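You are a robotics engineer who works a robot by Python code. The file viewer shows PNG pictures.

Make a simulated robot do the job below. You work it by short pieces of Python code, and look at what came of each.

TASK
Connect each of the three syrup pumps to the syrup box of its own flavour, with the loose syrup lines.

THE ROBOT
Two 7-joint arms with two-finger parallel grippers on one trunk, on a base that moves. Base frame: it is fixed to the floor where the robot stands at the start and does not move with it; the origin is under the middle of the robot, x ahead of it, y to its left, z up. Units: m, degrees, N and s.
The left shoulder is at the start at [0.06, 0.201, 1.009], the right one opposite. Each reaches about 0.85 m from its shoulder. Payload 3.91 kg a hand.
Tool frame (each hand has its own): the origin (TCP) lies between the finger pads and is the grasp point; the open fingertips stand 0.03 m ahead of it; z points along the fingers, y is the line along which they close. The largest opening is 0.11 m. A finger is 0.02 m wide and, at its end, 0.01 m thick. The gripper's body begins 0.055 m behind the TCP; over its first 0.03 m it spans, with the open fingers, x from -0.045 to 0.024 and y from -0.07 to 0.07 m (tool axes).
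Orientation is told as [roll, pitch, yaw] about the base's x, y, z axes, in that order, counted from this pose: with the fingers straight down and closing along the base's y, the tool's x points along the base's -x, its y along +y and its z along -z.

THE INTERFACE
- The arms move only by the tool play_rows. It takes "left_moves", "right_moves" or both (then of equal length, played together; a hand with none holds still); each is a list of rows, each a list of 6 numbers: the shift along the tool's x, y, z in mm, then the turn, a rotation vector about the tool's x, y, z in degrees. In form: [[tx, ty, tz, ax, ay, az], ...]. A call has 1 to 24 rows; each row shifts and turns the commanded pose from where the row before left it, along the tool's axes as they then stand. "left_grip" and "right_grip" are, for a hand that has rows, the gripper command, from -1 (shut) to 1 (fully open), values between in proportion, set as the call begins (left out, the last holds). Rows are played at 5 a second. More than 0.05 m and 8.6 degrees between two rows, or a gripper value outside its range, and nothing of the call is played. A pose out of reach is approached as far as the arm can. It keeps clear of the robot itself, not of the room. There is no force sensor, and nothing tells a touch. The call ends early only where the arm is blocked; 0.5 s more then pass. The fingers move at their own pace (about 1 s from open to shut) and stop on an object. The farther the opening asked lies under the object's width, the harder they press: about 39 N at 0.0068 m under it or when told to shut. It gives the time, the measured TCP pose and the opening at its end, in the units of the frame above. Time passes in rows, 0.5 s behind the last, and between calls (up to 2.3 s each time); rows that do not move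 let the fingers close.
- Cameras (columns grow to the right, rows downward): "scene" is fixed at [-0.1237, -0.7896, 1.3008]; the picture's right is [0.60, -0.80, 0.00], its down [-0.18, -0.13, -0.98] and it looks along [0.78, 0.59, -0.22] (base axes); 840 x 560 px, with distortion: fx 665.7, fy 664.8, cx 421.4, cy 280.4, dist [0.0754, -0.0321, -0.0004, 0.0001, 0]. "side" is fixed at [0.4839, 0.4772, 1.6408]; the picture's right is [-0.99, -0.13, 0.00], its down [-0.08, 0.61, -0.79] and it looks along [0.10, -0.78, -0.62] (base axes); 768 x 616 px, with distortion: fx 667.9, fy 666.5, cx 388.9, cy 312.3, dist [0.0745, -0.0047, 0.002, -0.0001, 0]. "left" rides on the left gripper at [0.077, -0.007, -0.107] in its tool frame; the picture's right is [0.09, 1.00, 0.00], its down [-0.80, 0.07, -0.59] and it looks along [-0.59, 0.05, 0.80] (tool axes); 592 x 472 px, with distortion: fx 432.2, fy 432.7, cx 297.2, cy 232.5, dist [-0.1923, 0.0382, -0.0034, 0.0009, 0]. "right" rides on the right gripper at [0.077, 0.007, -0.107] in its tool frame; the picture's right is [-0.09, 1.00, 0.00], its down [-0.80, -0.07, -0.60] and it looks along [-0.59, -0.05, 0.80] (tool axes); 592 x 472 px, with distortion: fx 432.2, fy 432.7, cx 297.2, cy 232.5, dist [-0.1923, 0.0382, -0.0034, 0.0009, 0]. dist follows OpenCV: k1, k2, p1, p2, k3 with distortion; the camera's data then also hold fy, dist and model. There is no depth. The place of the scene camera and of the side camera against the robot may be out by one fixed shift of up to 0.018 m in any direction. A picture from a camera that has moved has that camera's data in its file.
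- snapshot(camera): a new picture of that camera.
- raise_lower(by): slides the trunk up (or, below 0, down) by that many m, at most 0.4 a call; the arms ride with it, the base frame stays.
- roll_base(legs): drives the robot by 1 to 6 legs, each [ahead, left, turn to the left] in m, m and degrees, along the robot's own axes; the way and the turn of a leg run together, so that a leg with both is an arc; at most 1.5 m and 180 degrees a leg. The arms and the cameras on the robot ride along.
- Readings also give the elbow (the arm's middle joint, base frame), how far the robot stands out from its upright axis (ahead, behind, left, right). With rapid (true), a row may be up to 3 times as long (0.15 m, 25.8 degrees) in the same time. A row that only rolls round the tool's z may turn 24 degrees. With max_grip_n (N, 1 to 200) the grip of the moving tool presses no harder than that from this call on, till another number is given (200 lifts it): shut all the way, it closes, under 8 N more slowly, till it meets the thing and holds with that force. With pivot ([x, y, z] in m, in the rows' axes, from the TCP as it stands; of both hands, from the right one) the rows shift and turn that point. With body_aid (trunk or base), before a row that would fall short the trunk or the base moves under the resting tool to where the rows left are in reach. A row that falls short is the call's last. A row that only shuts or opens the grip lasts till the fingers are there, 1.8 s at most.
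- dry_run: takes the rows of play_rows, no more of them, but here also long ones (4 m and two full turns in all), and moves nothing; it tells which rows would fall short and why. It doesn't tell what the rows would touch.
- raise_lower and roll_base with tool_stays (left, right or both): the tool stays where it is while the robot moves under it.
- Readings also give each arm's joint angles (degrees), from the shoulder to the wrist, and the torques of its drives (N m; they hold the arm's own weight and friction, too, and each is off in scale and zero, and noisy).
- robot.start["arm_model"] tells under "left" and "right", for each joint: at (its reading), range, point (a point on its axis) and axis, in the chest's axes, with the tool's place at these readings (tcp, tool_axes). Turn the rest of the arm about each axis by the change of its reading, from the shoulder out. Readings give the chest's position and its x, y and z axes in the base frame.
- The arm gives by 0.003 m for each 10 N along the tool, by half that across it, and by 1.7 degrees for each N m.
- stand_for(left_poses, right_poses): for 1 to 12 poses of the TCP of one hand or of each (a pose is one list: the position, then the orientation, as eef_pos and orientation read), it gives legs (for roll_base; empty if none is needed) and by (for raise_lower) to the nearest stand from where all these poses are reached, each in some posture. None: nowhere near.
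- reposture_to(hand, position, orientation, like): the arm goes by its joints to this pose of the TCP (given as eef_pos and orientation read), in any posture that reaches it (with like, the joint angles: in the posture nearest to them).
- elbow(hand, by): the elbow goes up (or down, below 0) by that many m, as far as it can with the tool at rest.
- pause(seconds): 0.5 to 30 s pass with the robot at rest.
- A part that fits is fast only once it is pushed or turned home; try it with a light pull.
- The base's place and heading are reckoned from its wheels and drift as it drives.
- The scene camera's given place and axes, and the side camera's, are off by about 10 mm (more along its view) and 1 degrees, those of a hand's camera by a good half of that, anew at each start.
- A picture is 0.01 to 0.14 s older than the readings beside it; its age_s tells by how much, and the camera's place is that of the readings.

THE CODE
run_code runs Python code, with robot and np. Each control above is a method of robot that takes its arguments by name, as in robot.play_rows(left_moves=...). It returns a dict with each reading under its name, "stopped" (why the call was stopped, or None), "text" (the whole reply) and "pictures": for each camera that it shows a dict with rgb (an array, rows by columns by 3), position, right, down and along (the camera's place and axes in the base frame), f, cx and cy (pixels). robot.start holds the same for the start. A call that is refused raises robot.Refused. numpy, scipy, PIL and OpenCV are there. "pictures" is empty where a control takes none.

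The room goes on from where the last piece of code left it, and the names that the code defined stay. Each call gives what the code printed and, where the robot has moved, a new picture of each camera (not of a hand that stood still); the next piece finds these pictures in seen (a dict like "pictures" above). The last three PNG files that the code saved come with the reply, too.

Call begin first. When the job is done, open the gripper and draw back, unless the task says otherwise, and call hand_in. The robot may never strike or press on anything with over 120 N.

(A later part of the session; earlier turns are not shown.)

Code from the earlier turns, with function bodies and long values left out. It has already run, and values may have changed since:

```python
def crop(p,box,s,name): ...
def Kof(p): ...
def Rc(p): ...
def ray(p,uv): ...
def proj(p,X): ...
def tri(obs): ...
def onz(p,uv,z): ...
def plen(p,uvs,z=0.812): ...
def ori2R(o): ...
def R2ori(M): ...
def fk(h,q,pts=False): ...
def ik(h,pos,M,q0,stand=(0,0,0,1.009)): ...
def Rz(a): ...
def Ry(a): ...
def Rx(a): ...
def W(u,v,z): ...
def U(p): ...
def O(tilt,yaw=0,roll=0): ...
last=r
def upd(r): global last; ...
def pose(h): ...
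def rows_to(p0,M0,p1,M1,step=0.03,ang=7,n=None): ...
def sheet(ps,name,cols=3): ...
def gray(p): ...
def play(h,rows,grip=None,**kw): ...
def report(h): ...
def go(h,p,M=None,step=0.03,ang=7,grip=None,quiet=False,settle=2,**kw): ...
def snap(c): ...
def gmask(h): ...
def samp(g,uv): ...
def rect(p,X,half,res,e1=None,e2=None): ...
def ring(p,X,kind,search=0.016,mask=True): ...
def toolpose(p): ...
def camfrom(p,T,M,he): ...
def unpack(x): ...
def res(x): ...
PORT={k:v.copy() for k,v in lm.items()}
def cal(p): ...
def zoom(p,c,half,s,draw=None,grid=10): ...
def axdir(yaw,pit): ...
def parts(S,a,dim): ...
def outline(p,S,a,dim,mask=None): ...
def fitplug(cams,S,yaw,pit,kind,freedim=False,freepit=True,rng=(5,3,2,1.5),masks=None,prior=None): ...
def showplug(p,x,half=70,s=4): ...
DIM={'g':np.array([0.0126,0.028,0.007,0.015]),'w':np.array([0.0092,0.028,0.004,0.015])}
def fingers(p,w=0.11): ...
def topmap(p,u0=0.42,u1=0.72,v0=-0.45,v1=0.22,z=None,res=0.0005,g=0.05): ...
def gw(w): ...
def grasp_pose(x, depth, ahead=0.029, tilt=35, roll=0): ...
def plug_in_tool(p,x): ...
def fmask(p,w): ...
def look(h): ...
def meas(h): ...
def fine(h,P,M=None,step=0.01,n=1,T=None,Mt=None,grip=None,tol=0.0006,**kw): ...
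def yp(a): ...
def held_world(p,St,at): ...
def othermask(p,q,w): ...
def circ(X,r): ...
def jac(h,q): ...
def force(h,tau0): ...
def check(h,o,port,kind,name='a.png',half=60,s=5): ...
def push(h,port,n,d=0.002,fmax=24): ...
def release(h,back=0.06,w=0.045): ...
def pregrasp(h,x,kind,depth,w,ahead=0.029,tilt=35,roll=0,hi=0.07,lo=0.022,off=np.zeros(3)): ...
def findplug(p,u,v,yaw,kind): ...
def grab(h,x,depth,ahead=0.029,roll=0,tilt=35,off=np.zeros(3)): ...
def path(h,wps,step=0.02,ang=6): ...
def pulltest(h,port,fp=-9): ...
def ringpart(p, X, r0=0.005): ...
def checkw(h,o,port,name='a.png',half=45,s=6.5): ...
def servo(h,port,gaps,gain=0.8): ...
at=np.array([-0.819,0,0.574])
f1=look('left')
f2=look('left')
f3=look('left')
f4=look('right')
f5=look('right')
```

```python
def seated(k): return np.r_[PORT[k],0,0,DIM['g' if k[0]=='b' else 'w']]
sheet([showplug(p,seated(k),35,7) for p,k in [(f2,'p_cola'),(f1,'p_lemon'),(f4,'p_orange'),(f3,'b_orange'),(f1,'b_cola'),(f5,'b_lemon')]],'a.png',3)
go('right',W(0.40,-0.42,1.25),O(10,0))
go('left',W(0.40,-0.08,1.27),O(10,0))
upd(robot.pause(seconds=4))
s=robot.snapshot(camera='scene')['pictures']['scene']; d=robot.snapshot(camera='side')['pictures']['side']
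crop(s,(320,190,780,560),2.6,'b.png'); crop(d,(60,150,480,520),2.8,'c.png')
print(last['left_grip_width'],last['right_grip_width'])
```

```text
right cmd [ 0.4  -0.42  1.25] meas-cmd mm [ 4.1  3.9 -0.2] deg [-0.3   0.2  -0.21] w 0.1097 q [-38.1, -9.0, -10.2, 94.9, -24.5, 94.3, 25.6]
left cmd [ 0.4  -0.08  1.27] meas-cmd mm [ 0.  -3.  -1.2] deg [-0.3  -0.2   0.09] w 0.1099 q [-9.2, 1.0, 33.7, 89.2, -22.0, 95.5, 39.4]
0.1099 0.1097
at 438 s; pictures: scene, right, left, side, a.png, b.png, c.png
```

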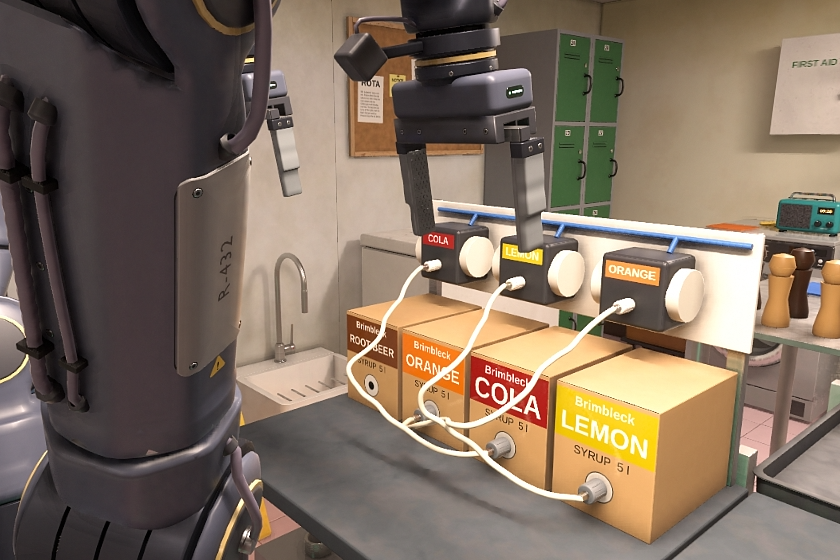

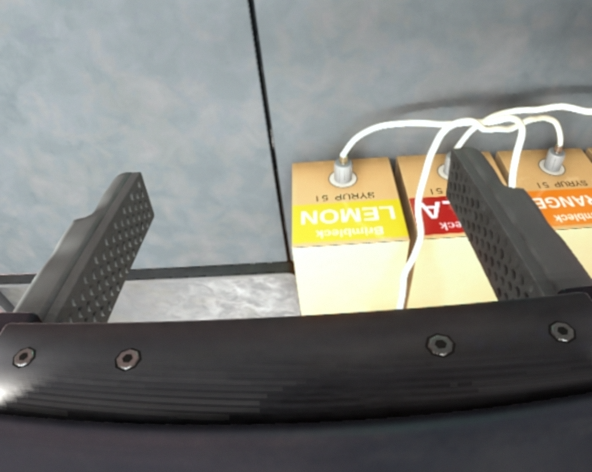

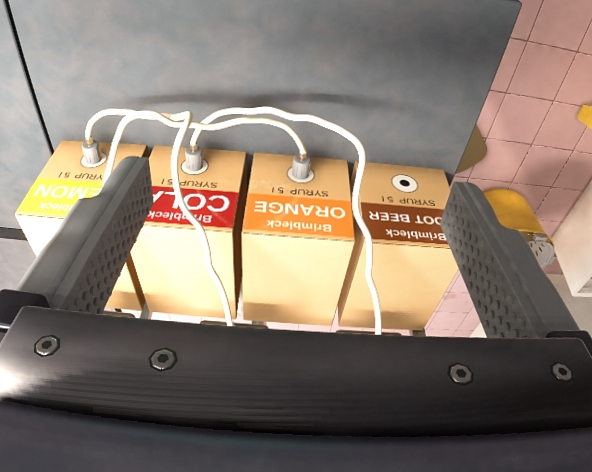

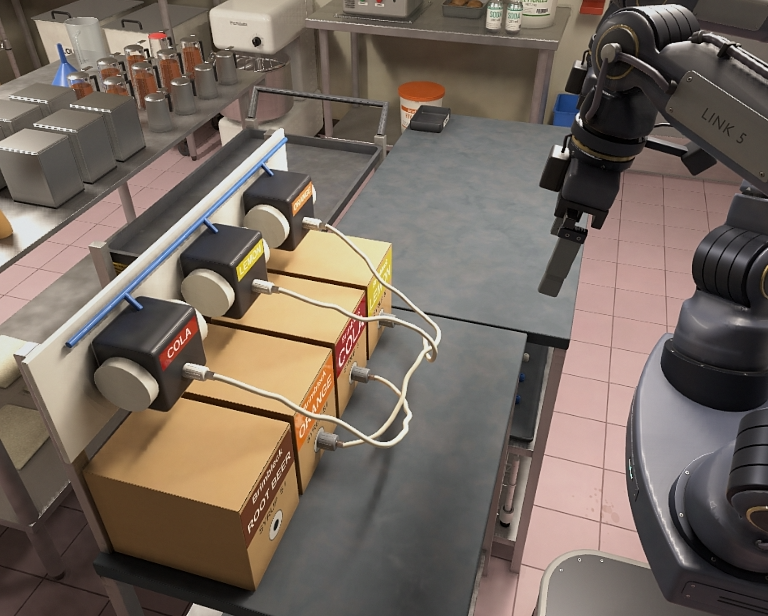

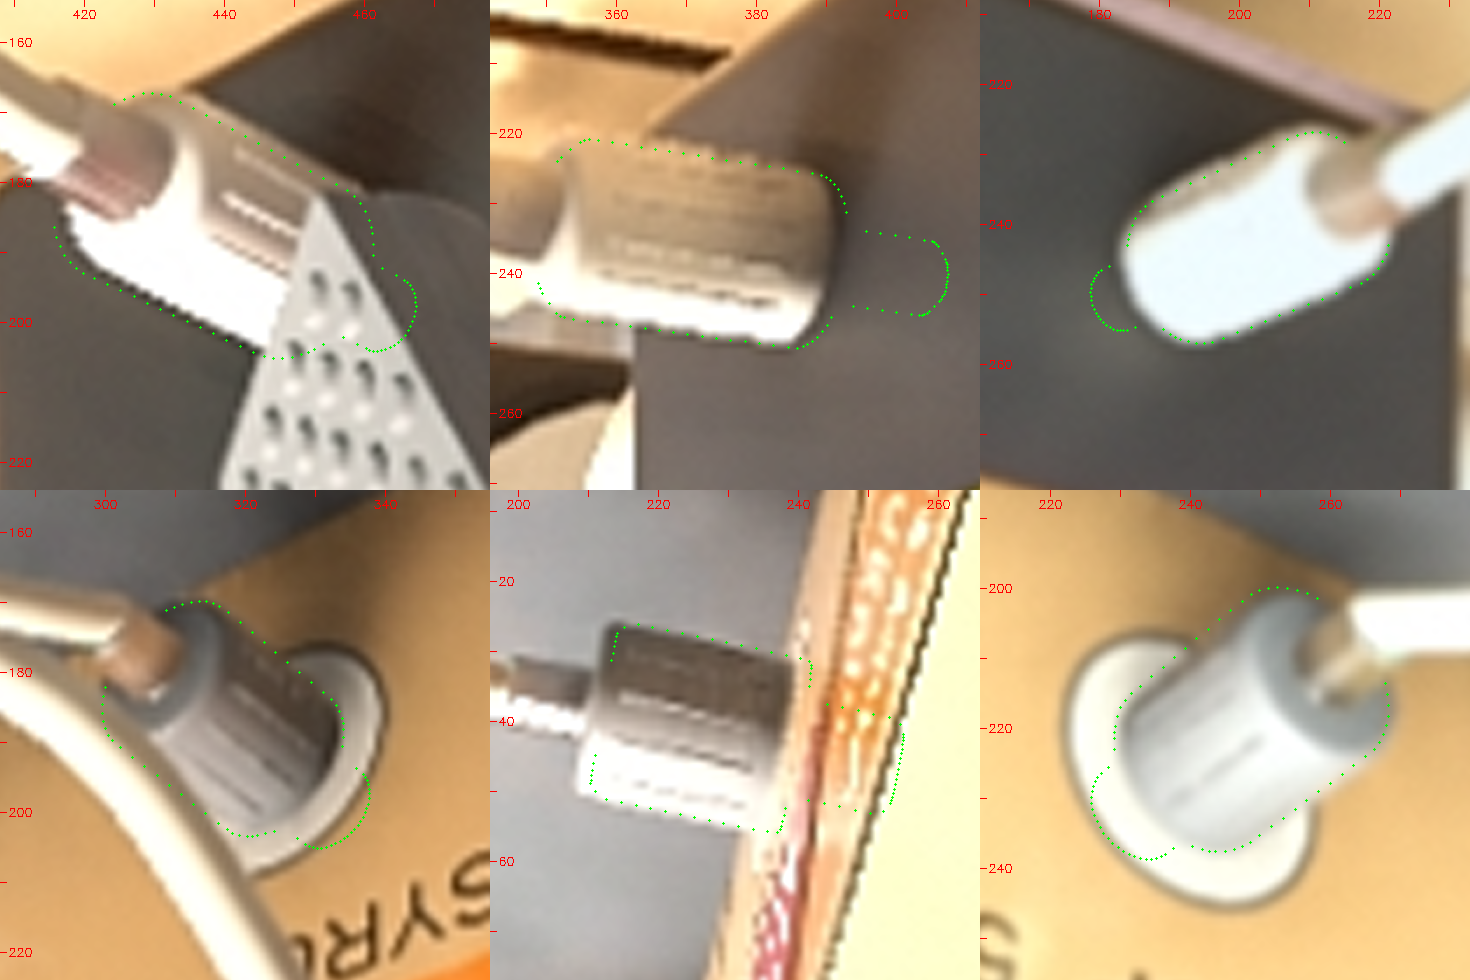

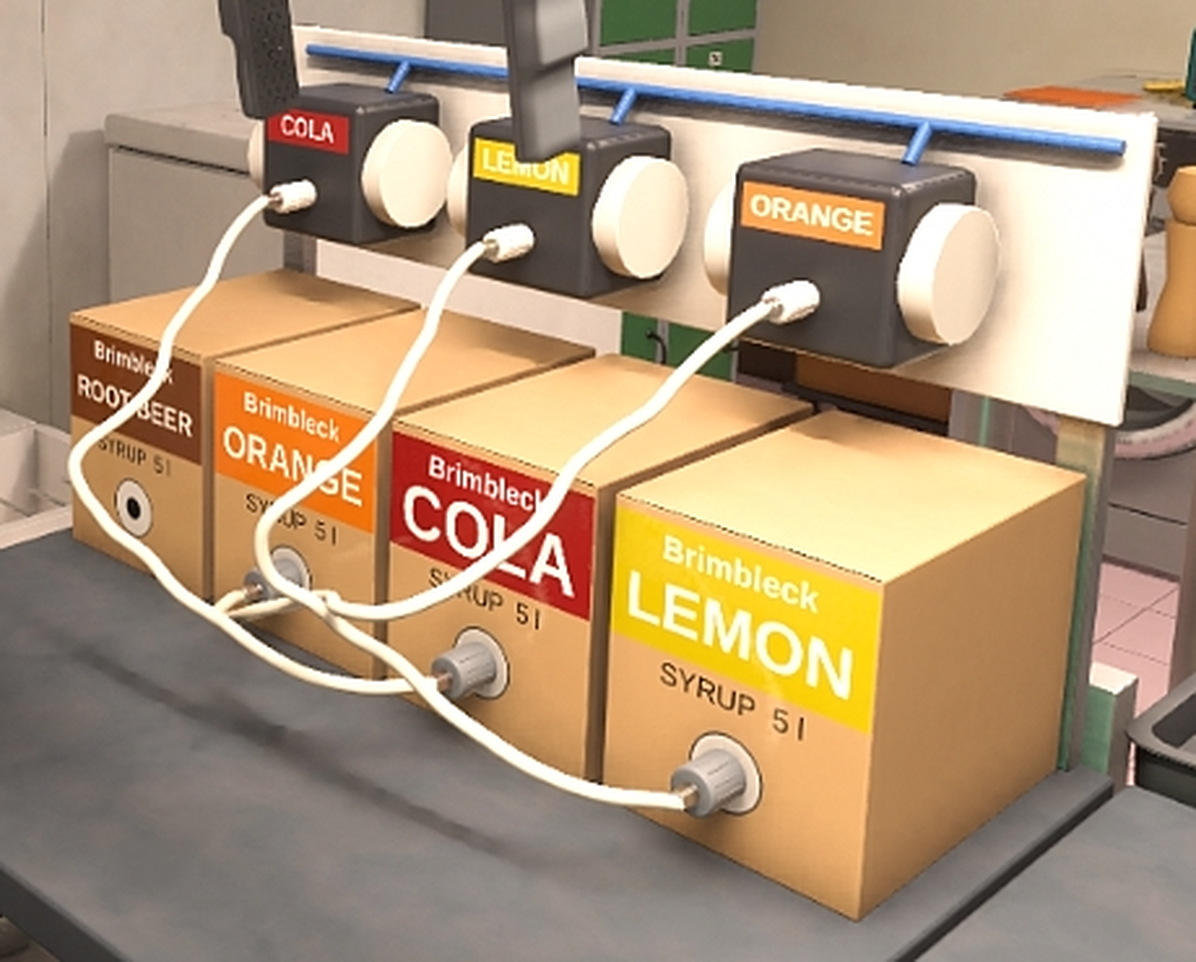

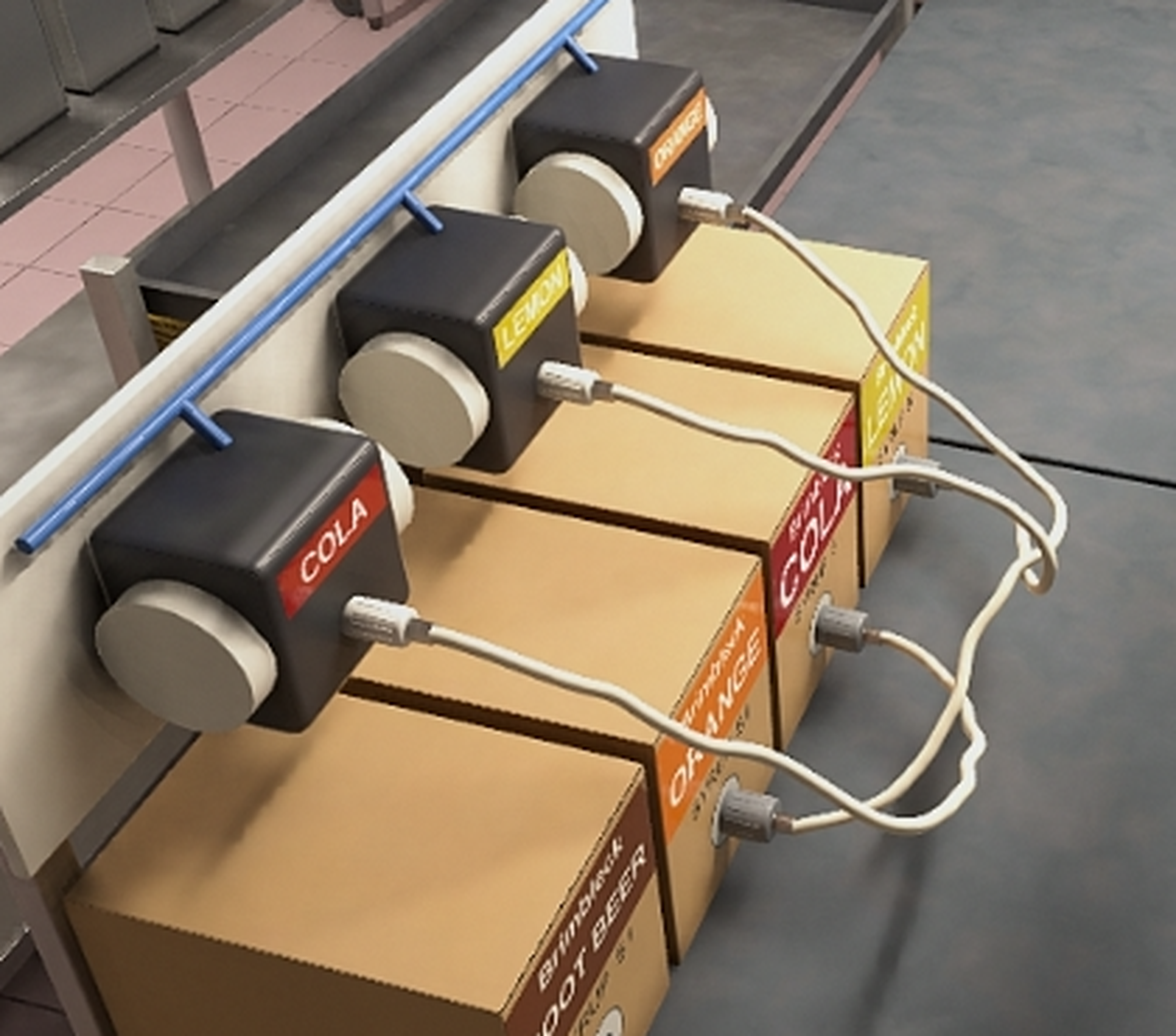

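Request:
hand_in()

```text
Handed in.
```

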